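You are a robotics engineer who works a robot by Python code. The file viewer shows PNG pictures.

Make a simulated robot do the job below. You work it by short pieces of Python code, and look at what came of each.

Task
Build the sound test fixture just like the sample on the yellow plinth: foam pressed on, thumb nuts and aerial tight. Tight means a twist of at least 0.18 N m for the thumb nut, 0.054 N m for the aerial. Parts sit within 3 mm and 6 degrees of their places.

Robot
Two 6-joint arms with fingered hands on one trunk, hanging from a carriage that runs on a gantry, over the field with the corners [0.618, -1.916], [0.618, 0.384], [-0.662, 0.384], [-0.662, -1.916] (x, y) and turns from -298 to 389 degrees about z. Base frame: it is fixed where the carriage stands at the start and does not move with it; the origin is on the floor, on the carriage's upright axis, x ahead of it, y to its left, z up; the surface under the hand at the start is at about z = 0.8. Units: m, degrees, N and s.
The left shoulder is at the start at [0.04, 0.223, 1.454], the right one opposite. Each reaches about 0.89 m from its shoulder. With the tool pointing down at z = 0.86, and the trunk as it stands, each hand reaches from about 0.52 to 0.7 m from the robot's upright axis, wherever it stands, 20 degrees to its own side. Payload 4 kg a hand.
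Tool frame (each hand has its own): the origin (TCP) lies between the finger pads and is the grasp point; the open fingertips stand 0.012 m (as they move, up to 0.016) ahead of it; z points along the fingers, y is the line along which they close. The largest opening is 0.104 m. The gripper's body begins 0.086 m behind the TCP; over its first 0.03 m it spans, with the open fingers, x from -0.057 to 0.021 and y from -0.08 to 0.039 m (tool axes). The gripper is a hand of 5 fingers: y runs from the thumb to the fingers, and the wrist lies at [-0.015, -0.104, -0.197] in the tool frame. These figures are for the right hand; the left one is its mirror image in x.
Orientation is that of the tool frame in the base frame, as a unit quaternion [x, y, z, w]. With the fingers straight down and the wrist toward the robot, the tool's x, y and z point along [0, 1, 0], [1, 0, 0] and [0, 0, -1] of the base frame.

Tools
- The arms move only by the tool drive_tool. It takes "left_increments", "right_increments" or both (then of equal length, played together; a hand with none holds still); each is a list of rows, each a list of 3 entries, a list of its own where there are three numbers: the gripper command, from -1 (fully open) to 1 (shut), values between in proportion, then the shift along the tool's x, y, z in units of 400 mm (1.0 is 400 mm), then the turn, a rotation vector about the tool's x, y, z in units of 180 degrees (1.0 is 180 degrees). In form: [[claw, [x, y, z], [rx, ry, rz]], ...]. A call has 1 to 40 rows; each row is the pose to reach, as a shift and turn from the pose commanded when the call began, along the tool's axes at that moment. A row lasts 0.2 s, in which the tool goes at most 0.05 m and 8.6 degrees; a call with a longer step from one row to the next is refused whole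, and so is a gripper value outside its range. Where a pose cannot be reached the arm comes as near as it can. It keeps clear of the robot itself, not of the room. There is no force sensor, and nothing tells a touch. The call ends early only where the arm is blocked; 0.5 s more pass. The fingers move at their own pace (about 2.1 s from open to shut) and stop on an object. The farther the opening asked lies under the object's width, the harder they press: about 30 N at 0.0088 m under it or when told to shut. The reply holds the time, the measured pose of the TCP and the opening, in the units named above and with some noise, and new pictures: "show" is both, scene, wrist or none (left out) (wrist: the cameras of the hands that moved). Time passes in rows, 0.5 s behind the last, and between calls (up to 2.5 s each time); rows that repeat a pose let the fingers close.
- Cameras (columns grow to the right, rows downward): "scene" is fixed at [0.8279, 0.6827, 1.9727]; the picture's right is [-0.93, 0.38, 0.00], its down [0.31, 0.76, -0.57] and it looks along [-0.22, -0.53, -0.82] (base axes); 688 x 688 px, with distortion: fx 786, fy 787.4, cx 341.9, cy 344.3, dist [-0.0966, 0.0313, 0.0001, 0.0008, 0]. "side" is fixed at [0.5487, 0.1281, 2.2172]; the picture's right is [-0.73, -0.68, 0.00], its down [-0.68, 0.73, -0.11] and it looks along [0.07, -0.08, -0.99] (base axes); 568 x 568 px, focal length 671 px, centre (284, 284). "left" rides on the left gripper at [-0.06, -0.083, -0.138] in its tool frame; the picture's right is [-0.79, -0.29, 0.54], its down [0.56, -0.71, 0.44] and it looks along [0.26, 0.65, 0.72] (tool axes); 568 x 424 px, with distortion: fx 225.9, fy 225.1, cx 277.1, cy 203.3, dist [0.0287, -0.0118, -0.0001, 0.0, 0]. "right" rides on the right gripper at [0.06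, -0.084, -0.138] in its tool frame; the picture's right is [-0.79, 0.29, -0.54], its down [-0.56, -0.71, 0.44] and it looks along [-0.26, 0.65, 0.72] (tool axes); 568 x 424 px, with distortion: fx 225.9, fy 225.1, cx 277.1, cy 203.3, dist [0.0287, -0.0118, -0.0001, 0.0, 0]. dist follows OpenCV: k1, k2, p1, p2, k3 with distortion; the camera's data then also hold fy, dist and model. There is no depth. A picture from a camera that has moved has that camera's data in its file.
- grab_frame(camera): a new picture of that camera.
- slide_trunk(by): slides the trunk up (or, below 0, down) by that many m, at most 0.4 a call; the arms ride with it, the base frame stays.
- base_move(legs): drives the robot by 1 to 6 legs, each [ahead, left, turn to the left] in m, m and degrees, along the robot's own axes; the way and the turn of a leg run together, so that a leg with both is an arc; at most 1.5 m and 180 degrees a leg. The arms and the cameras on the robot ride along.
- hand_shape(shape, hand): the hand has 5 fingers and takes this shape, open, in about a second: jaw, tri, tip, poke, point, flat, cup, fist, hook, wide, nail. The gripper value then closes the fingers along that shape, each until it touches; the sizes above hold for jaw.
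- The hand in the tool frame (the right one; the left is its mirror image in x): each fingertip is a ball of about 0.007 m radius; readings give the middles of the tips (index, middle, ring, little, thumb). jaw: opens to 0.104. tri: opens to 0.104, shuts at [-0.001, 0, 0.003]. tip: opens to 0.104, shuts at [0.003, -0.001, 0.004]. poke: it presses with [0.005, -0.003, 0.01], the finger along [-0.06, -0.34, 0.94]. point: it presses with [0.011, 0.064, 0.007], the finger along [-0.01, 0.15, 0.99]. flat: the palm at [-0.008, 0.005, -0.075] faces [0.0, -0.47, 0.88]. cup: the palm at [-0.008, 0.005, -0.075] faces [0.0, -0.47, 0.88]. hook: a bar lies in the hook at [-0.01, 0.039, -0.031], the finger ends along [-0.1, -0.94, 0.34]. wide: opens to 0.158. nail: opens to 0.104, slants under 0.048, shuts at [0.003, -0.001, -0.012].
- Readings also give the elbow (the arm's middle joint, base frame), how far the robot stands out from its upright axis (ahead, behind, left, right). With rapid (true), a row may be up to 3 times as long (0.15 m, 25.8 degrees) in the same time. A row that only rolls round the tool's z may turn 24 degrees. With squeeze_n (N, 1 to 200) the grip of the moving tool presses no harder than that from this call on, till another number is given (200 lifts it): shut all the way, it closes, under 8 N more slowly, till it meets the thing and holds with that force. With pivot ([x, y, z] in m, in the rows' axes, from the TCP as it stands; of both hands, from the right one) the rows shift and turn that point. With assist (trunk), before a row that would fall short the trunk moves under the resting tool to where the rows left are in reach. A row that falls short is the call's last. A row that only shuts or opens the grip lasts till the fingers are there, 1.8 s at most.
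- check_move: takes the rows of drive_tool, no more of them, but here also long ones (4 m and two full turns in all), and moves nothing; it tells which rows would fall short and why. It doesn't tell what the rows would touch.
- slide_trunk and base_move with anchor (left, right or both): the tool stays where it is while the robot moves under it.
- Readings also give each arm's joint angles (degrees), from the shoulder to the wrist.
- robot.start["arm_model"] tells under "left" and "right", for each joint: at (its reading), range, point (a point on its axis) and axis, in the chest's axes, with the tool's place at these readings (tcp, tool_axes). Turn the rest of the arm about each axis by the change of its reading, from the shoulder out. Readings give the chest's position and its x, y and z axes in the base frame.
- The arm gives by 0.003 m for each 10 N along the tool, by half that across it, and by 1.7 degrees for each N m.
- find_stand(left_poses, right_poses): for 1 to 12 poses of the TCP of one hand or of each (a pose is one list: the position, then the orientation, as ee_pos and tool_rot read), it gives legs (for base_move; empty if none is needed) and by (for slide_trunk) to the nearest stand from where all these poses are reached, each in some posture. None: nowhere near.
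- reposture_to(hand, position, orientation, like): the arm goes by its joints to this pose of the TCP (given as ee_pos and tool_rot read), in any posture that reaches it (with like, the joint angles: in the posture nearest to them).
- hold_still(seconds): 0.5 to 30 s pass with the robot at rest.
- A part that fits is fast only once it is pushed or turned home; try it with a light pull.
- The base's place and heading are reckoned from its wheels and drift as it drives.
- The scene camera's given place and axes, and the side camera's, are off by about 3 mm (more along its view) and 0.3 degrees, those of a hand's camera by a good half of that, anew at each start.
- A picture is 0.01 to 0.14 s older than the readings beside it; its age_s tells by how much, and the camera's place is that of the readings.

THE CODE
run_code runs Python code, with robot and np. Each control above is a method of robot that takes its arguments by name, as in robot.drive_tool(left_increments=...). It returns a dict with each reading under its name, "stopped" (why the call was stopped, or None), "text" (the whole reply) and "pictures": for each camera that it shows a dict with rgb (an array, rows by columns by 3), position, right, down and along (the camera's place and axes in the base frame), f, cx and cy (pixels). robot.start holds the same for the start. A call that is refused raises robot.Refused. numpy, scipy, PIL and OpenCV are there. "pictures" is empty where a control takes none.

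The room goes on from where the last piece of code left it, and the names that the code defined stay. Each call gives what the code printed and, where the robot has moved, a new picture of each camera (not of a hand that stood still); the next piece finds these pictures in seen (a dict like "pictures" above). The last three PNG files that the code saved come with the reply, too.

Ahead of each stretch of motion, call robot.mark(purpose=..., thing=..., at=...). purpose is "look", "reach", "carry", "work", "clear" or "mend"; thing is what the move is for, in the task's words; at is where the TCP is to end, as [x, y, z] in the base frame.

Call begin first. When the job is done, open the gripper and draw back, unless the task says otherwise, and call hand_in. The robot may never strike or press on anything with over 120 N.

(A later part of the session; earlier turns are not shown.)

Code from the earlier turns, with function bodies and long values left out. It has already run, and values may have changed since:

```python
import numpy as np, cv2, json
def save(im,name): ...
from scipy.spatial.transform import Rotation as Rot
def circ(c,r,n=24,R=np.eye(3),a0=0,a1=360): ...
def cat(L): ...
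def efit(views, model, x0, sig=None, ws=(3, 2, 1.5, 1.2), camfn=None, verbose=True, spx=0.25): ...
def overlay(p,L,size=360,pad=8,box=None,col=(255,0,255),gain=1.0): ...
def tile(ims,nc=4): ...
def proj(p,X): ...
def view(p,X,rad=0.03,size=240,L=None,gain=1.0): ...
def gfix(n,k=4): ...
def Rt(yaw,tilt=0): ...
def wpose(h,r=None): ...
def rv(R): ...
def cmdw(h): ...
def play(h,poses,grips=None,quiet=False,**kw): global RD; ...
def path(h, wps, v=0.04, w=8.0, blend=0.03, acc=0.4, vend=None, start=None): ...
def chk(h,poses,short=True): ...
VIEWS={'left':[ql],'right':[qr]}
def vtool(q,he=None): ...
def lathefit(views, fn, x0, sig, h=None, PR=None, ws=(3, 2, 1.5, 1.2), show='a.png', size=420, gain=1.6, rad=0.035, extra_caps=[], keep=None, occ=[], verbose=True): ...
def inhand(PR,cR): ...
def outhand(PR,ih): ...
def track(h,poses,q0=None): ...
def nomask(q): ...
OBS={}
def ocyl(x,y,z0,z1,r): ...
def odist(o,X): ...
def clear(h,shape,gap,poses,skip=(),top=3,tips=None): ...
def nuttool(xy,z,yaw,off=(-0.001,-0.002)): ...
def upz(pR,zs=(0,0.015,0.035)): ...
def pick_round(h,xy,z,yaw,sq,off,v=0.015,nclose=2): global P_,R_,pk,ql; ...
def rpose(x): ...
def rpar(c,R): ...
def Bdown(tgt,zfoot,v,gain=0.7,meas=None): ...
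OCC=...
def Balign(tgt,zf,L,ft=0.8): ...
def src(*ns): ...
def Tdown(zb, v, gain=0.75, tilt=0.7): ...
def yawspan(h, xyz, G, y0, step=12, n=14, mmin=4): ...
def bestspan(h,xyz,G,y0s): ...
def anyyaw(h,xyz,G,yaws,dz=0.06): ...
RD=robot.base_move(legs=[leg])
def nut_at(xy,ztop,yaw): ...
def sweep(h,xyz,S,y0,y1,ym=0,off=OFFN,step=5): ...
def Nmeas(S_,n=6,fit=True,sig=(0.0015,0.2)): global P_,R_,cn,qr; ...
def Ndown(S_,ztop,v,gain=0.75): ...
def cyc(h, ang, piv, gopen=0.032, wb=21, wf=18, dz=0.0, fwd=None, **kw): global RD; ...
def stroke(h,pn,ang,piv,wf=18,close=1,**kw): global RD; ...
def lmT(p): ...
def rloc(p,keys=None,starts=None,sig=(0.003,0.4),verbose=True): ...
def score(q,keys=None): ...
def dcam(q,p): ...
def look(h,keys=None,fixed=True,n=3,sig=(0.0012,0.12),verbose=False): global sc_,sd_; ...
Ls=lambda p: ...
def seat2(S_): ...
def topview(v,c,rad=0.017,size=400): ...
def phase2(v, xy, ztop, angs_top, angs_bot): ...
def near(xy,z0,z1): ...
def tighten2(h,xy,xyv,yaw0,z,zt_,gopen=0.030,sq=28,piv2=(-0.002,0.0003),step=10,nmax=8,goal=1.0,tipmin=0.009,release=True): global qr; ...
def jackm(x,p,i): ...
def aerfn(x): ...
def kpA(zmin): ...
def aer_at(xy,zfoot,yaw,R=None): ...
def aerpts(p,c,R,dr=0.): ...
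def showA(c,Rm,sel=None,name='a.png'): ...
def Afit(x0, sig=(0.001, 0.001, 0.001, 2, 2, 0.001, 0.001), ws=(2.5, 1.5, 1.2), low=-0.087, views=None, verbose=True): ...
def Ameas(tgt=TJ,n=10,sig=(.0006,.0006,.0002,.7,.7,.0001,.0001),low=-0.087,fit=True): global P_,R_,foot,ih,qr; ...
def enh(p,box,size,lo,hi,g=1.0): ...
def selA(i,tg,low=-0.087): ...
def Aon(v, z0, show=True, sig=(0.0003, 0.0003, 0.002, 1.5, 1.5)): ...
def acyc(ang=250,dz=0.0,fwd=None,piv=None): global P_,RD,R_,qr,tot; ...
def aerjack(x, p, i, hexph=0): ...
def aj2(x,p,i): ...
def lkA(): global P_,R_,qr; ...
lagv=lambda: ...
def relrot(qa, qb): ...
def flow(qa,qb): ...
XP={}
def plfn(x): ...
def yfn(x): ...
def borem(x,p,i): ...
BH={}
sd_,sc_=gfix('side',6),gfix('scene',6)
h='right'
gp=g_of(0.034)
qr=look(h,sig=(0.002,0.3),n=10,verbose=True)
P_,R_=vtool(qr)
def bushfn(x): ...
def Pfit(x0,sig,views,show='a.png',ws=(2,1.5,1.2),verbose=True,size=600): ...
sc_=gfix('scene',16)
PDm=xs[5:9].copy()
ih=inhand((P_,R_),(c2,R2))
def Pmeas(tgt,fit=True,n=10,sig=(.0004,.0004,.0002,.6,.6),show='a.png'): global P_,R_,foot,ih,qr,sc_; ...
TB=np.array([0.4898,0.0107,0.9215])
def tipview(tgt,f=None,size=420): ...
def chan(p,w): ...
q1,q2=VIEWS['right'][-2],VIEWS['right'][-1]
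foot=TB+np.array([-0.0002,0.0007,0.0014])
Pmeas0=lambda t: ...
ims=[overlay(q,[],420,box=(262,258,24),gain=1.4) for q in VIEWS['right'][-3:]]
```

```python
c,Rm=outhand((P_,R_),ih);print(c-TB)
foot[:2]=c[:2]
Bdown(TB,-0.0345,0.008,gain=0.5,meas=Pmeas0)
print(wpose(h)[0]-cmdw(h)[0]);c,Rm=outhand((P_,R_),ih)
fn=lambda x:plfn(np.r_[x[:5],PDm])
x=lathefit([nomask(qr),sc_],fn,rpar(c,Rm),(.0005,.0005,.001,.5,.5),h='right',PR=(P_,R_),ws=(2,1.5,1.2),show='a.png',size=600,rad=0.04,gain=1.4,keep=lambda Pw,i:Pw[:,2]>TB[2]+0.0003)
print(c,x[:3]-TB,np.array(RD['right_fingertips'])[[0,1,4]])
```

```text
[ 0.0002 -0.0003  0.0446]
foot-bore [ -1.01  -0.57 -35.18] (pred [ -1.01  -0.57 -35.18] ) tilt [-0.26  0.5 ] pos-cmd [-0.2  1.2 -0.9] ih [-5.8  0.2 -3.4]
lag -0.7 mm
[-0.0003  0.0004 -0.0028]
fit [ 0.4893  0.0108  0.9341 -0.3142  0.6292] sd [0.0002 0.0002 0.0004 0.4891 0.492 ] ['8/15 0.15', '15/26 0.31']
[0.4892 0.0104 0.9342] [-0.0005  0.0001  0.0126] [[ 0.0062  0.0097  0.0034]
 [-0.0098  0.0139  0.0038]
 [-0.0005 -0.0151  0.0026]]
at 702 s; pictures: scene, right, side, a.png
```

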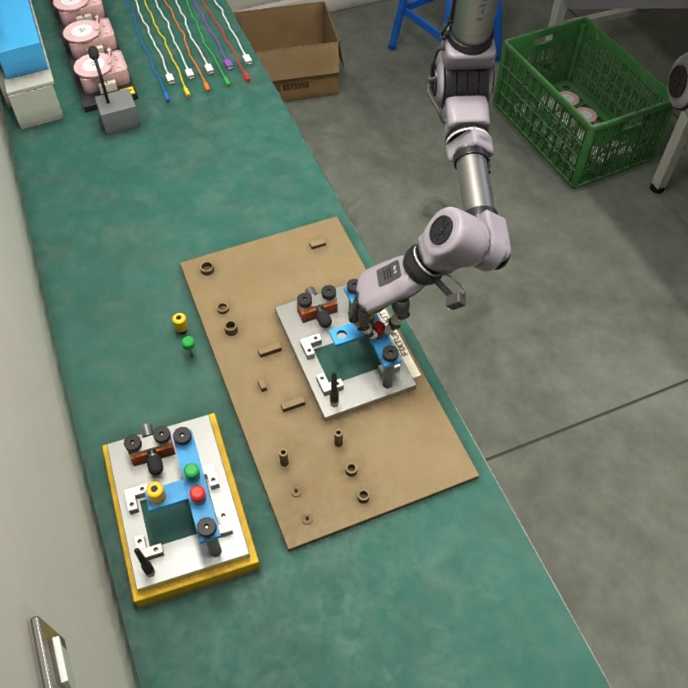

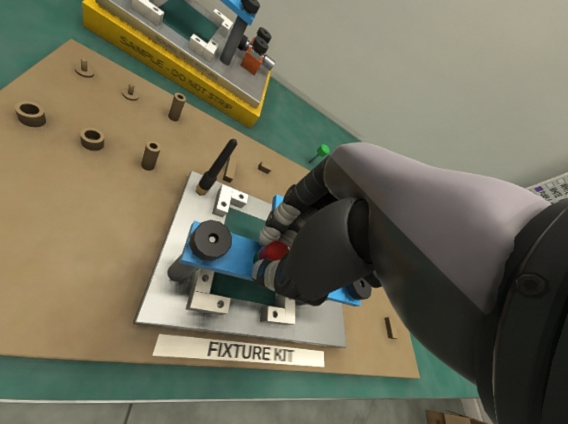

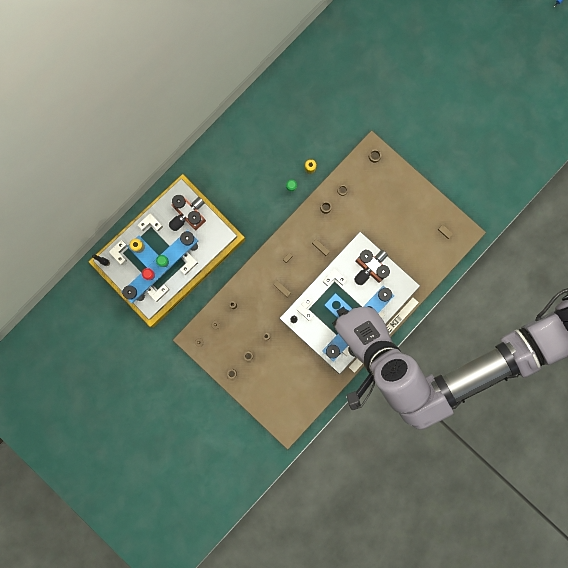

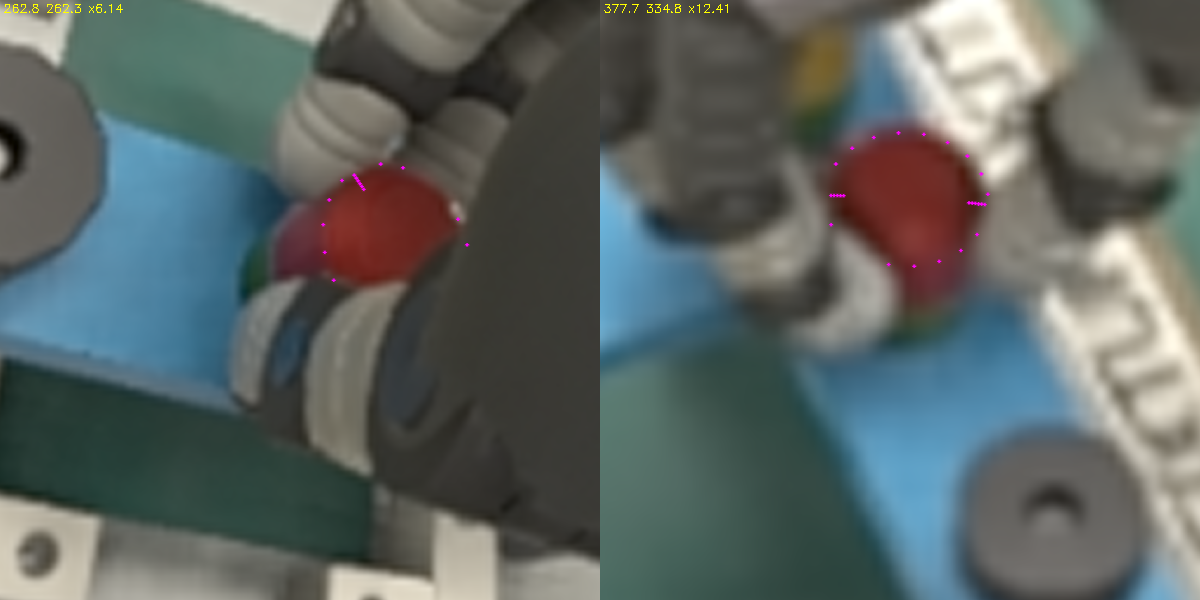

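```python
OBS['red']=ocyl(*TB[:2],0.9215,0.936,0.011);OCC.append('red')
pc,Rc=cmdw(h);OFFP=(-0.0048,-0.0005)
hv=nuttool(XP['green'][:2]+[-0.0003,0.0004],0.870,-15,OFFP)
ps=path(h,[(pc+[0,0,0.04],Rc),(np.r_[0.70,-0.10,0.965],hv[1]),(np.r_[hv[0][:2],0.915],hv[1]),hv],v=0.035,blend=0.018)
print(len(ps),clear(h,'tri',0.034,ps[2:],top=5),track(h,ps+[nuttool(XP['green'][:2],0.8455,-15,OFFP)])[1].round(1));print(chk(h,ps))
print(clear(h,'tri',0.034,upz(nuttool(XP['green'][:2],0.8455,-15,OFFP)),top=5))
```

```text
14 [('green', 12.4, 'mid0'), ('red', 23.9, 'th0'), ('bushR', 38.4, 'th0'), ('yel', 39.8, 'mid0'), ('bushG', 42.0, 'th0')] [ 9.3 10.7 17.5 24.4 30.8 33.3 36.8 34.9 33.8 31.8 27.6 22.5 18.2 15.9 10.9]
every row is in reach
right fingertips at the last pose, as now bent (base frame): [[0.795, -0.135, 0.865], [0.795, -0.151, 0.865], [0.772, -0.162, 0.935], [0.766, -0.177, 0.94], [0.769, -0.134, 0.866]]
[('green', 5.1, 'mid0'), ('board', 26.5, 'th0'), ('yel', 33.5, 'mid0'), ('table', 34.0, 'idx0'), ('h_yel', 48.4, 'th0')]
at 702 s; pictures: scene, side
```

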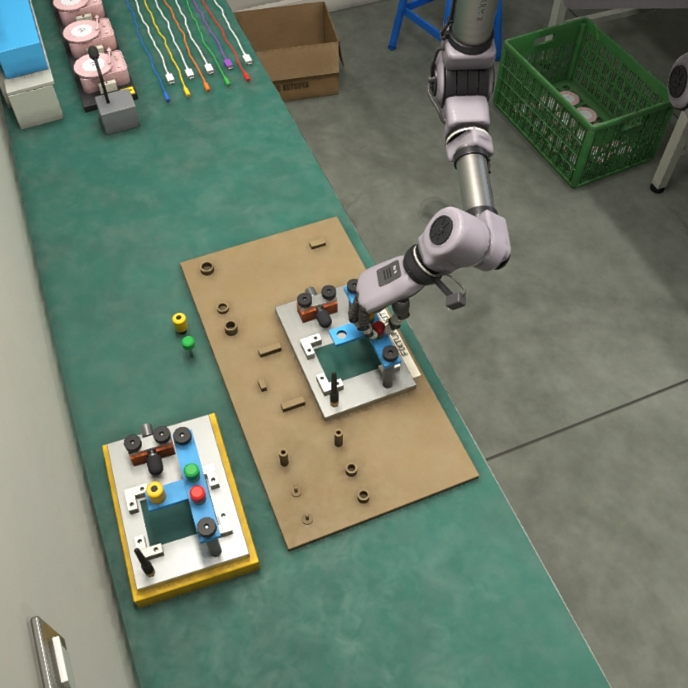

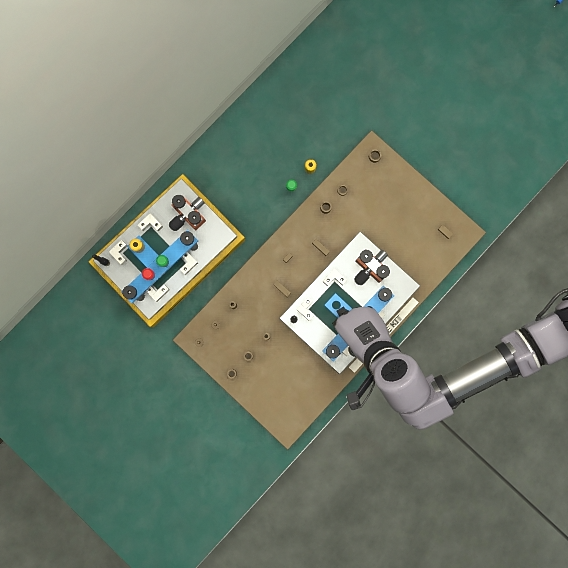

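```python
print([((p-pc)*1000).round(1) for p,R in ps[:3]])
assert np.linalg.norm((ps[0][0]-pc)[:2])<0.001 and (ps[1][0]-pc)[2]>0.028
robot.mark(purpose='clear',thing='red plunger',at=[float(v) for v in pc+[0,0,0.04]])
play(h,[(pc,Rc)],[gp],quiet=True)
robot.mark(purpose='reach',thing='green plunger',at=[float(v) for v in nuttool(XP['green'][:2],0.8455,-15,OFFP)[0]])
play(h,ps)
qr=look(h,sig=(0.002,0.3),n=8,verbose=True);P_,R_=vtool(qr);print(((P_-cmdw(h)[0])*1000).round(2),rv(R_@cmdw(h)[1].T).round(2))
x=lathefit([nomask(qr),sc_],plfn,XP['green'][:5],(.002,.002,.0003,.1,.1),h=h,PR=(P_,R_),show='b.png')
x1=lathefit([nomask(qr)],plfn,XP['green'][:5],(.002,.002,.0001,.1,.1),h=h,PR=(P_,R_),show=None)
x2=lathefit([sc_],plfn,XP['green'][:5],(.002,.002,.0001,.1,.1),h=h,PR=(P_,R_),show=None)
print(R_.T@(x1[:3]-P_),R_.T@(x2[:3]-P_))
xr_=lathefit([sc_,sd_],plfn,np.r_[TB[:2],0.934,0,0],(.001,.001,.001,.1,.1),show='a.png',keep=lambda Pw,i:Pw[:,2]>TB[2]-0.0003)
```

```text
[array([ 0. ,  0. , 13.5]), array([ 6.8, -3.7, 37.6]), array([ 36.1, -19.8,  38.9])]
right t=707.0 pos [ 0.7862 -0.1383  0.8697] yaw -15.13 z-axis [-0.0048 -0.0036 -1.    ] | meas-cmd mm [ 1.63 -1.63 -0.25] deg [-0.21  0.27 -0.13] gap 0.0329 stopped None
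loc [-0.3  -0.12  0.14] [-0.04  0.03  0.05] score 60/70
[ 0.09 -0.65 -0.31] [-0.22  0.21 -0.04]
fit [ 0.7829 -0.1406  0.8485  0.0249 -0.0085] sd [0.0002 0.0002 0.0003 0.0968 0.0969] ['40/55 0.36', '53/74 0.31']
fit [ 0.7828 -0.1406  0.8485  0.0125 -0.0143] sd [0.0002 0.0002 0.0001 0.0974 0.0982] ['42/55 0.33']
fit [ 0.783  -0.1411  0.8485  0.0157 -0.0067] sd [0.0003 0.0004 0.0001 0.0994 0.099 ] ['54/74 0.30']
[-0.0035 -0.0009  0.0212] [-0.004  -0.0005  0.0212]
fit [ 0.4886  0.0095  0.9337 -0.009   0.0027] sd [0.0001 0.0002 0.0004 0.0994 0.0989] ['46/56 0.12', '47/56 0.11']
at 707 s; pictures: scene, right, side, b.png, a.png
```

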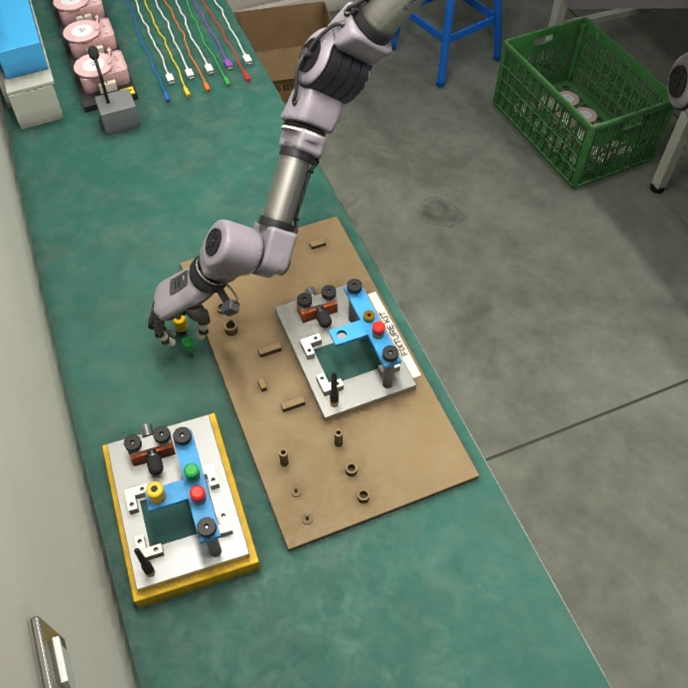

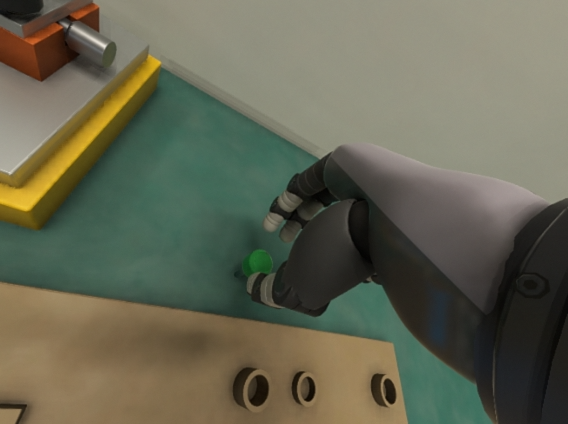

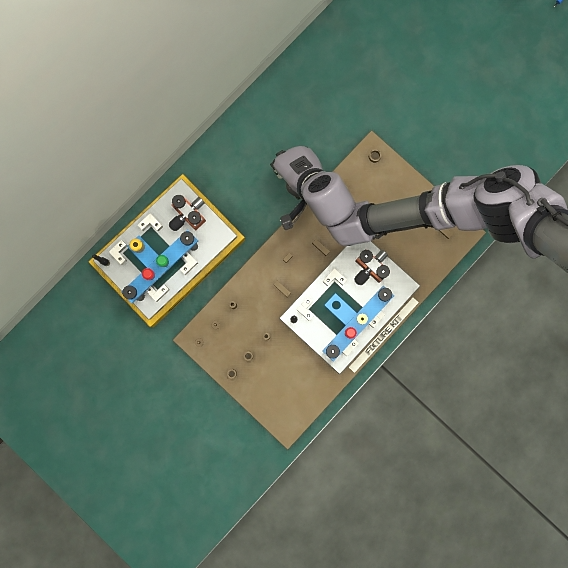

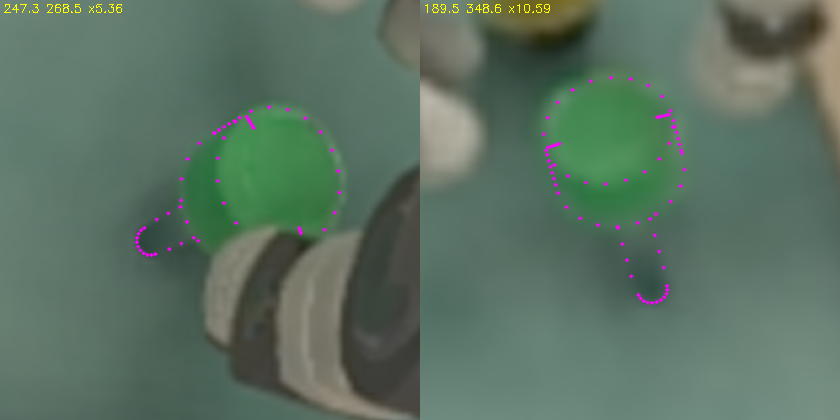

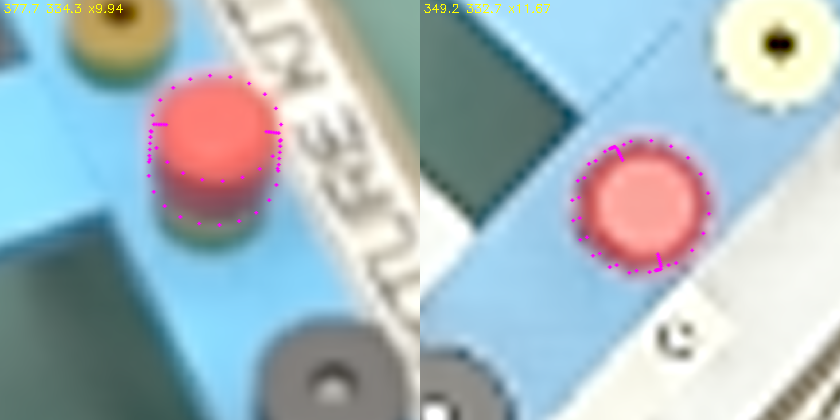

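```python
pick_round(h,np.array([0.7828,-0.1407]),0.8455,-15,12,(-0.0044,-0.0005))
qr=look(h,sig=(0.002,0.3),n=8,verbose=True);P_,R_=vtool(qr);print(((P_-cmdw(h)[0])*1000).round(2),rv(R_@cmdw(h)[1].T).round(2))
x=lathefit([nomask(qr),sc_],plfn,np.r_[0.7828,-0.1407,0.8484,0,0],(.002,.002,.0002,2,2),h=h,PR=(P_,R_),show='b.png')
print(np.array(RD['right_fingertips']));ih=inhand((P_,R_),rpose(x));print(ih[0],ih[1][:,2])
TG=np.array(BH['green'][:3])
for vv in(sc_,sd_): lathefit([vv],bushfn,np.r_[TG,0.0098],(.001,.001,.00005,.0002),ws=(2,1.5,1.2),show=None)
```

```text
right t=709.6 pos [ 0.7841 -0.1362  0.8447] yaw -15.13 z-axis [-0.0021  0.006  -1.    ] | meas-cmd mm [-0.25 -0.27 -1.06] deg [ 0.13  0.33 -0.17] gap 0.0126 stopped None
loc [-0.34 -0.33  0.52] [-0.08  0.09 -0.01] score 58/68
[ 0.04 -0.53 -1.4 ] [-0.02  0.34 -0.09]
fit [ 0.7846 -0.1423  0.8484  2.6856  0.7377] sd [0.0002 0.0003 0.0002 0.4113 0.4471] ['24/34 0.17', '36/56 0.22']
[[ 0.0061  0.0115  0.0035]
 [-0.0106  0.0159  0.0037]
 [-0.0256 -0.0075 -0.0585]
 [-0.0416 -0.0083 -0.0644]
 [-0.0001 -0.0141  0.0027]]
[-0.0055  0.0018 -0.004 ] [-0.0393  0.0216 -0.999 ]
fit [ 0.4902 -0.0258  0.9216  0.0096] sd [0.0001 0.0001 0.     0.0001] ['43/44 0.10']
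fit [ 0.4898 -0.0268  0.9216  0.0102] sd [0.0001 0.0002 0.     0.0001] ['44/44 0.17']
at 710 s; pictures: scene, right, side, b.png
```

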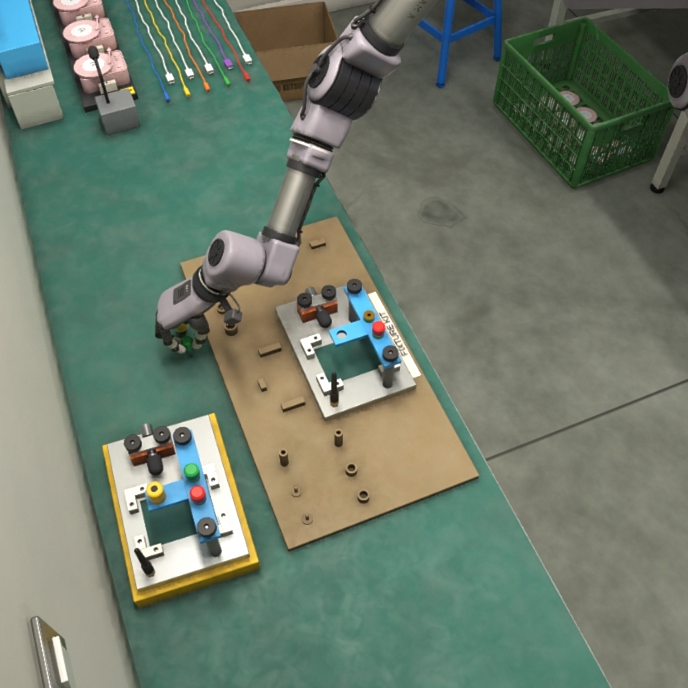

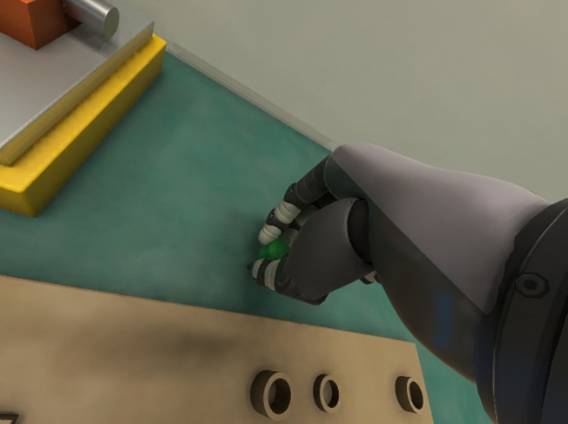

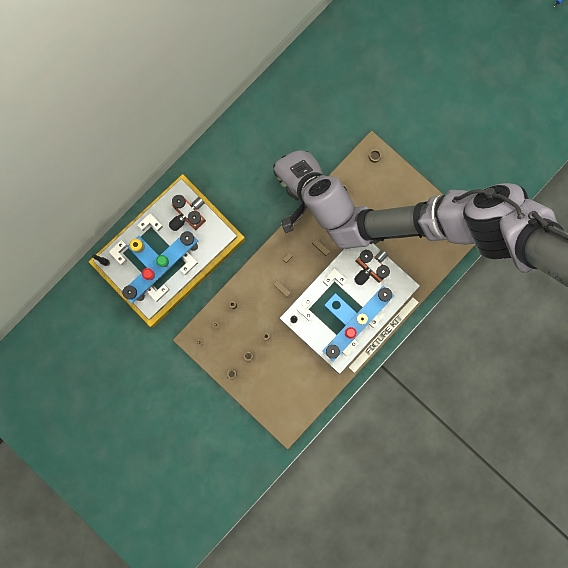

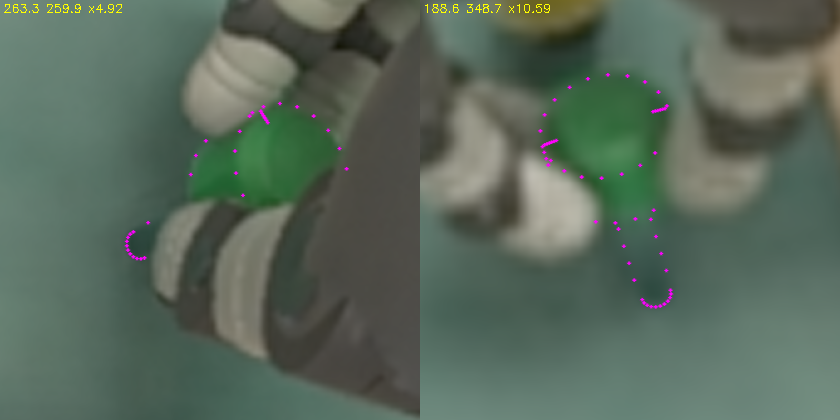

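```python
OBS.pop('green');OCC.remove('green')
Rh=Rt(-12);Rm=Rh@ih[1];Rh=Rot.from_rotvec(0.8*np.cross(Rm[:,2],[0,0,1.])).as_matrix()@Rh
fl=ih[0]+ih[1]@[0,0,-0.048]
hv=(TG+[0,0,0.0055]-Rh@fl,Rh)
pc,Rc=cmdw(h)
ps=path(h,[(pc+[0,0,0.045],Rc),(np.r_[0.71,-0.11,0.995],Rh),(hv[0]+[0,0,0.024],Rh),hv],v=0.03,blend=0.02)
print(len(ps),clear(h,'tri',0.014,ps,top=4),track(h,ps)[1].min(),clear(h,'tri',0.034,[(hv[0]-[0,0,0.041],Rh)],top=4))
from scipy.interpolate import interp1d
tips=np.array([p+R@fl for p,R in ps]);tips=interp1d(np.arange(len(tips)),tips,axis=0)(np.arange(0,len(tips)-1,0.1));cl=sorted([(round(odist(o,tips).min()*1000,1),k) for k,o in OBS.items()])[:6];print(cl)
print(chk(h,ps));assert cl[0][0]>4.5
robot.mark(purpose='carry',thing='green plunger',at=[float(v) for v in hv[0]-[0,0,0.041]])
play(h,ps)
qr=look(h,sig=(0.002,0.3),n=10,verbose=True);P_,R_=vtool(qr);print(((P_-cmdw(h)[0])*1000).round(2),rv(R_@cmdw(h)[1].T).round(2))
c,Rm=outhand((P_,R_),ih);print(c,c+Rm@[0,0,-0.048]-TG)
sc_=gfix('scene',16);V=[nomask(qr),sc_]
x=Pfit(np.r_[rpar(c,Rm),PDm],(.0008,.0008,.0003,2,2,.0001,.0001,.0001,.0002),V)
c2,R2=rpose(x);foot=c2+R2@[0,0,-x[8]];print('foot-bush',((foot-TG)*1000).round(2),inhand((P_,R_),(c2,R2))[0])
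for i,vv in enumerate(V):
    xb=lathefit([vv],bushfn,np.r_[TG,0.0098],(.001,.001,.00005,.0002),h=h,PR=(P_,R_),ws=(2,1.5,1.2),show=None,occ=[plfn(x)[:3]])
tipview(TG)
```

```text
16 [('red', 29.7, 'idx0'), ('yel', 35.6, 'mid0'), ('bushG', 38.6, 'idx0'), ('board', 41.6, 'th0')] 11.501748703471021 [('bushG', 5.2, 'mid0'), ('T2', 6.5, 'idx0'), ('T1', 7.7, 'mid0'), ('red', 17.2, 'th0')]
[(np.float64(6.6), 'bushG'), (np.float64(13.2), 'table'), (np.float64(15.7), 'T1'), (np.float64(15.7), 'T2'), (np.float64(25.1), 'red'), (np.float64(27.0), 'bushR')]
every row is in reach
right fingertips at the last pose, as now bent (base frame): [[0.501, -0.017, 0.966], [0.503, -0.034, 0.967], [0.476, -0.042, 1.029], [0.471, -0.057, 1.035], [0.476, -0.018, 0.967]]
right t=713.2 pos [ 0.4893 -0.021   0.9678] yaw -12.34 z-axis [ 0.0117 -0.0368 -0.9993] | meas-cmd mm [-0.24 -0.85 -3.01] deg [-0.14 -0.09 -0.36] gap 0.0115 stopped None
loc [0.36 1.43 1.34] [-0.02  0.07  0.12] score 306/435
[ 0.08  0.48 -0.78] [-0.16 -0.01 -0.12]
[ 0.4901 -0.0253  0.9743] [0.0001 0.0003 0.0047]
fit [ 0.4897 -0.0259  0.9746 -0.6126  1.9492  0.0108  0.0124  0.0027  0.0479] sd [0.0002 0.0002 0.0003 0.4582 0.5198 0.0001 0.0001 0.0001 0.0002] ['15/32 0.38', '26/44 0.28']
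foot-bush [-1.86 -0.98  5.2 ] [-0.0062  0.0015 -0.0043]
fit [ 0.49   -0.0254  0.9216  0.0098] sd [0.0001 0.0001 0.     0.0001] ['37/39 0.12']
fit [ 0.4902 -0.0258  0.9216  0.0096] sd [0.0001 0.0002 0.     0.0001] ['35/42 0.10']
at 713 s; pictures: scene, right, side, a.png, b.png
```

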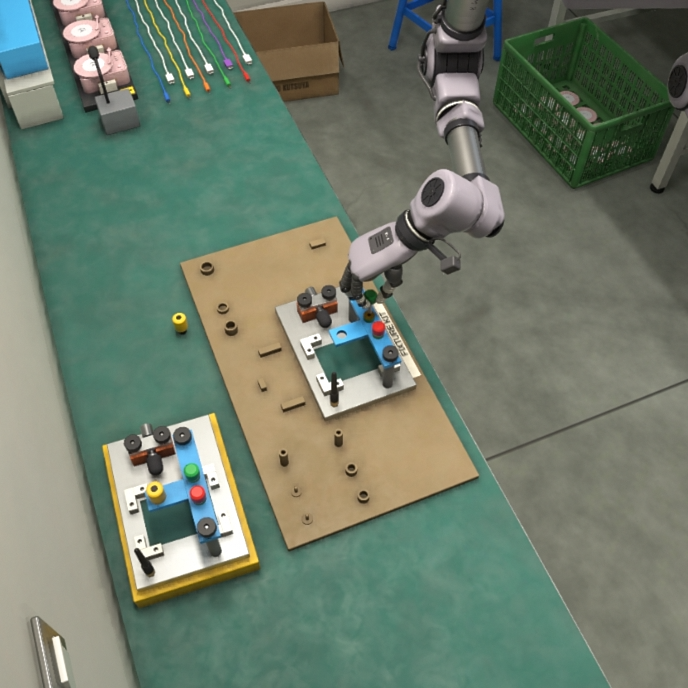

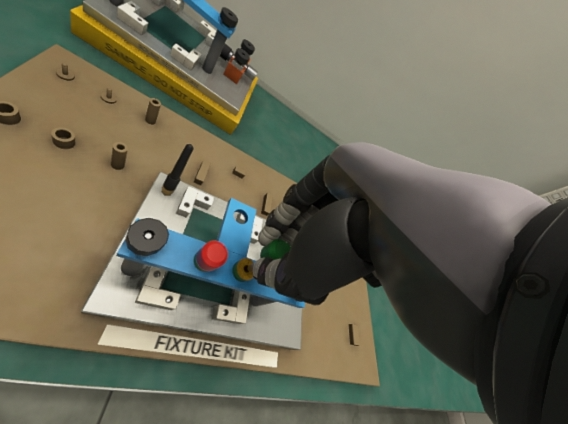

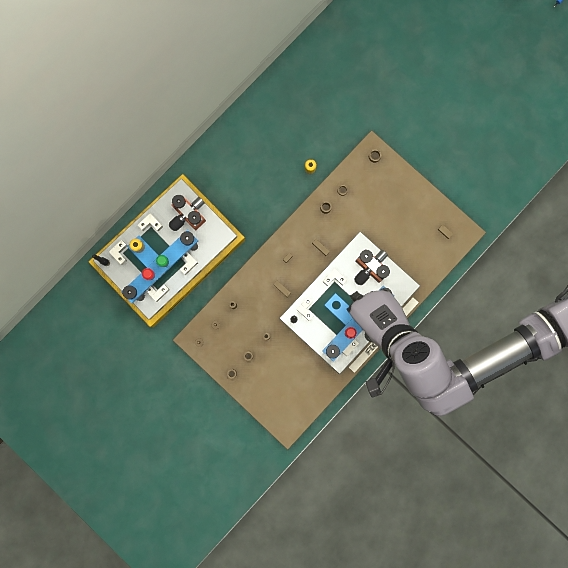

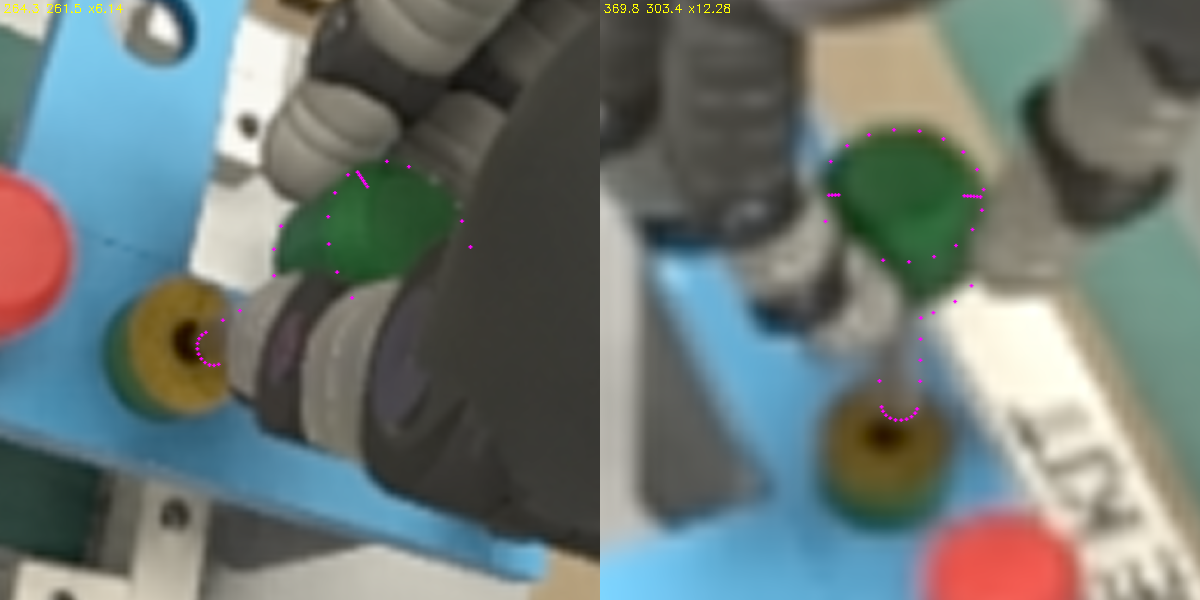

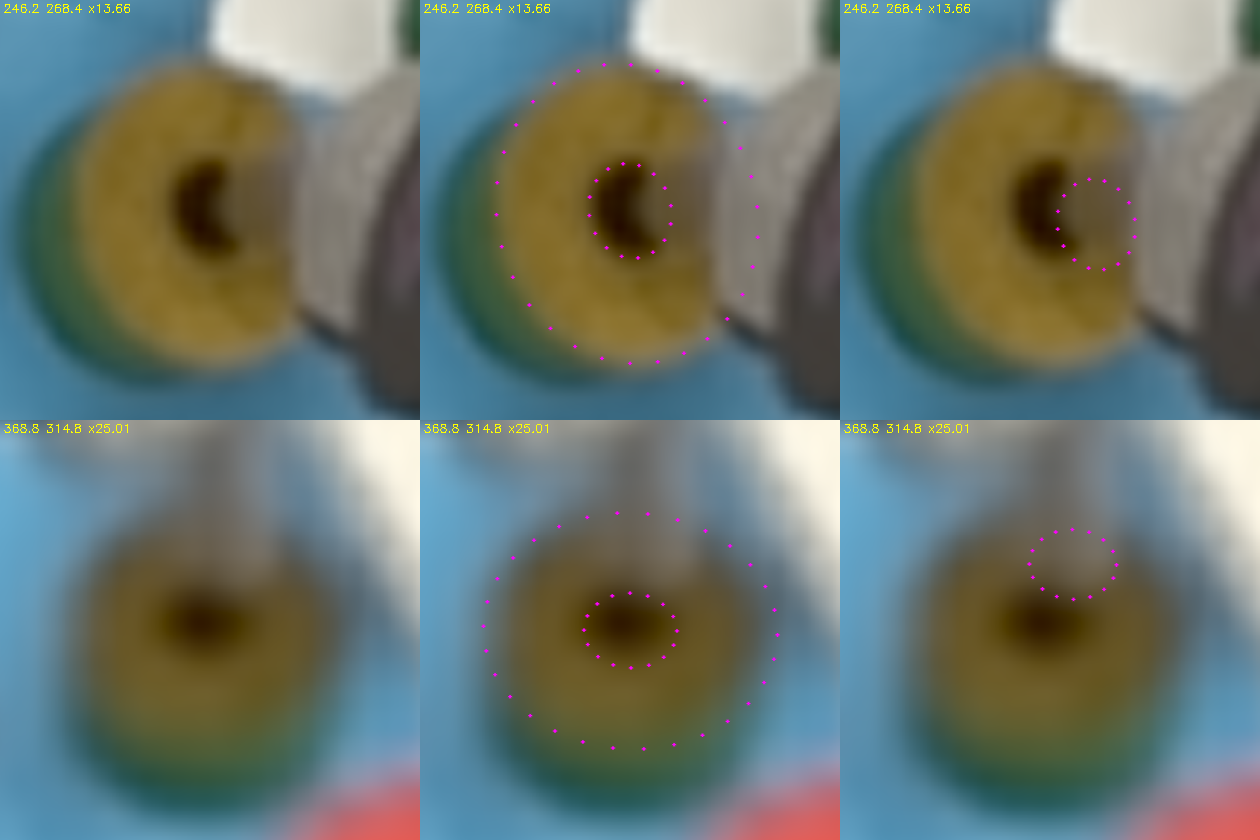

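```python
ft_=TG+np.array([-1.1,-0.8,5.1])*1e-3;zz=(c2-ft_)/np.linalg.norm(c2-ft_);xx=np.r_[c2,np.degrees(np.arcsin(-zz[1])),np.degrees(np.arcsin(zz[0]))]
ih=inhand((P_,R_),rpose(xx));print(xx)
# big hole check from this picture
def holem(x,p,i): return [circ(x[:3],x[3],32)]
xh=efit([nomask(qr)],holem,[0.5454,-0.0121,0.9123,0.0081],[.001,.001,.00005,.0003],ws=(2,1.5,1.2));qh_=qr
Balign(TG,0.0022,PDm[3]);Pmeas0(TG);tipview(TG)
ims=[]
for q in VIEWS['right'][-2:]:
    ims+=[overlay(q,[],420,box=(249,268,10),gain=1.4),overlay(chan(q,(0,0,2.2)),[],420,box=(249,268,10)),overlay(chan(q,(1.8,0,0)),[],420,box=(249,268,10))]
save(tile(ims,3),'a.png');print(proj(qr,TG),proj(qr,foot),wpose(h)[0]-cmdw(h)[0])
```

```text
[ 0.4897 -0.0259  0.9746 -0.4011  1.0342]
fit [ 0.5449 -0.0116  0.9123  0.0084] sd [0.0001 0.0001 0.     0.0001] ['31/32 0.06']
corr [ 0.5  0.6 -2.9] [ 0.3 -0.8  0. ]
foot-bore [-0.16  0.58  2.23] (pred [-0.16  0.58  2.23] ) tilt [-0.01  0.39] pos-cmd [ 0.1  1.  -0.7] ih [-6.2  1.5 -4.3]
[[248.9435 269.1736]] [[249.568  268.5593]] [ 0.0007  0.0003 -0.0013]
at 714 s; pictures: scene, side, b.png, a.png
```

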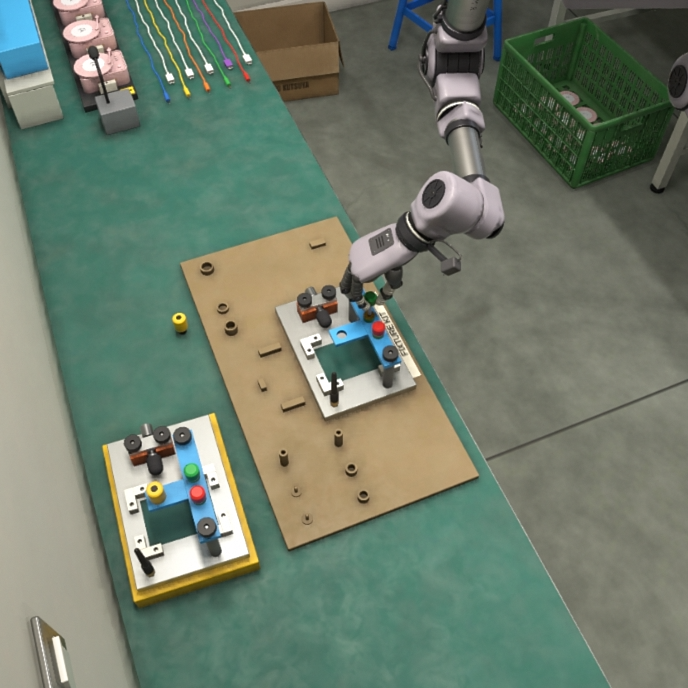

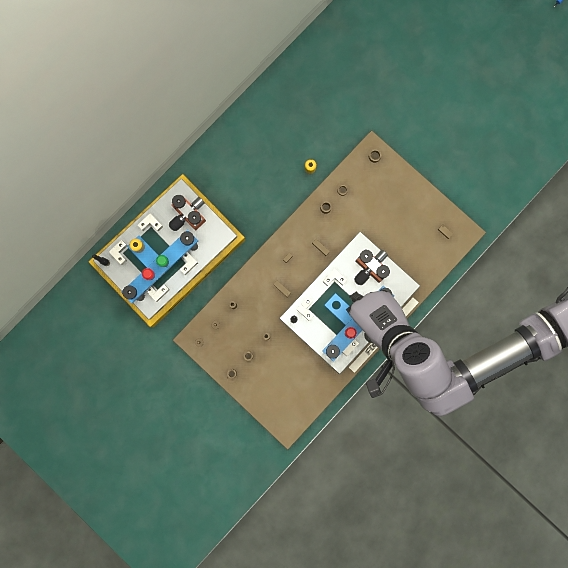

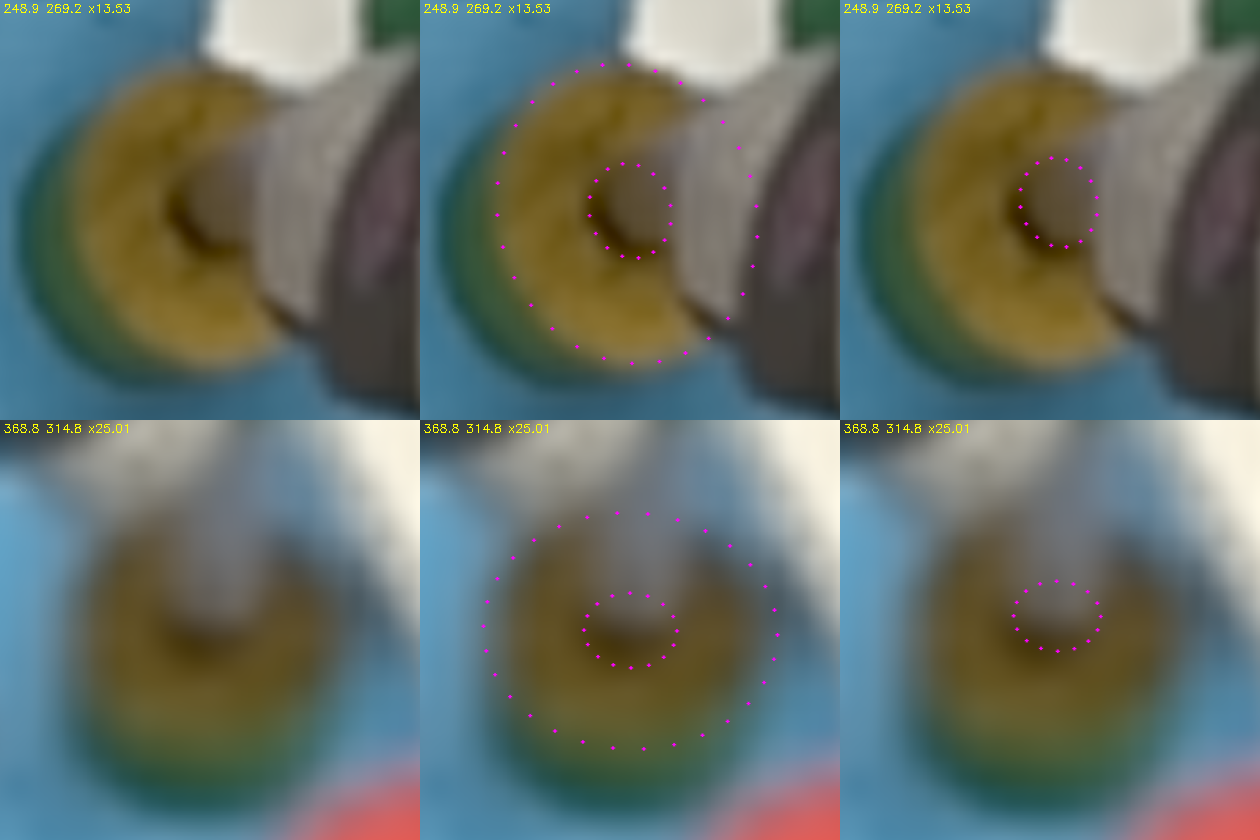

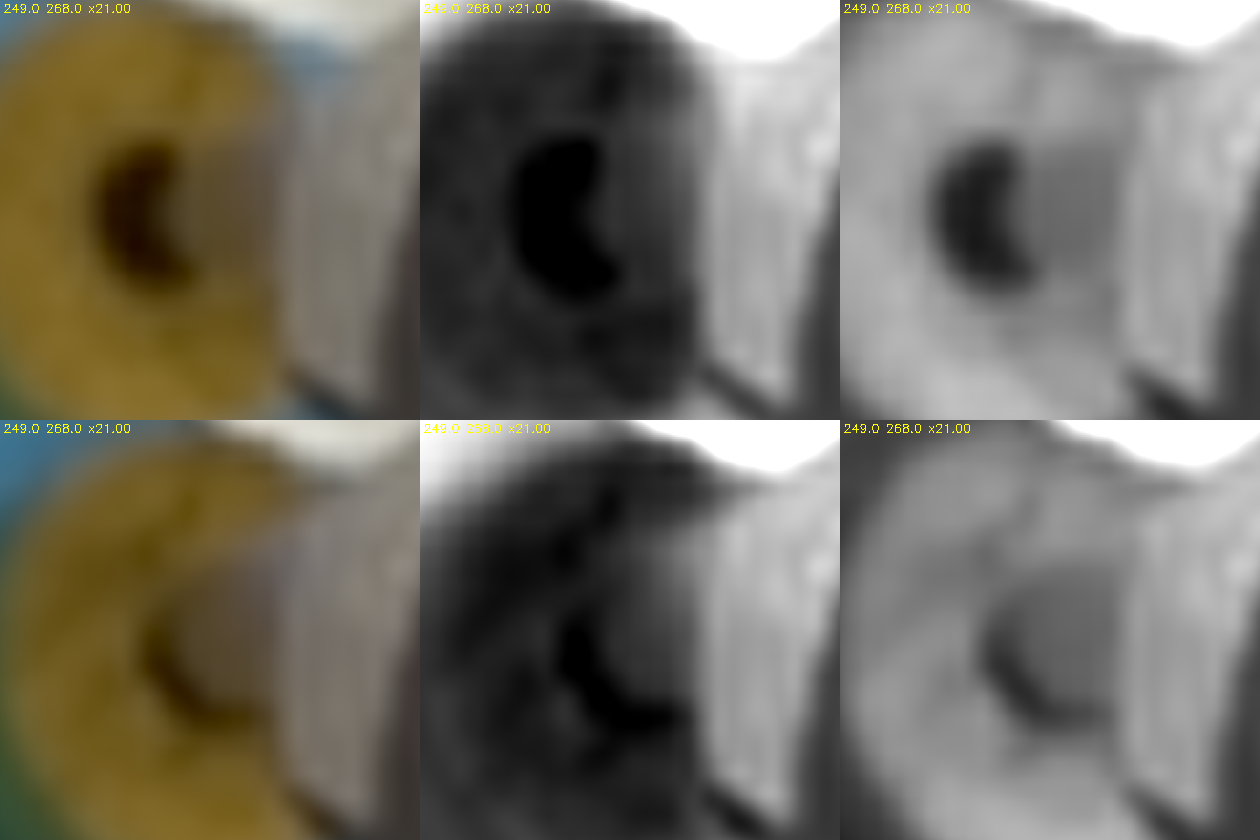

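```python
foot=TG+np.array([0.0002,0.0003,0.0022])
Bdown(TG,-0.0035,0.003,gain=0.8,meas=Pmeas0)
print(wpose(h)[0]-cmdw(h)[0]);tipview(TG)
ims=[overlay(q,[],420,box=(262,258,24),gain=1.4) for q in VIEWS['right'][-3:]];save(tile(ims,3),'a.png')
```

```text
foot-bore [-0.18  0.22 -3.46] (pred [-0.18  0.22 -3.46] ) tilt [-0.01  0.47] pos-cmd [ 0.3  0.9 -0.7] ih [-6.2  1.5 -4.3]
lag 0.0 mm
[ 0.0002  0.0011 -0.0006]
at 716 s; pictures: scene, right, side, b.png, a.png
```

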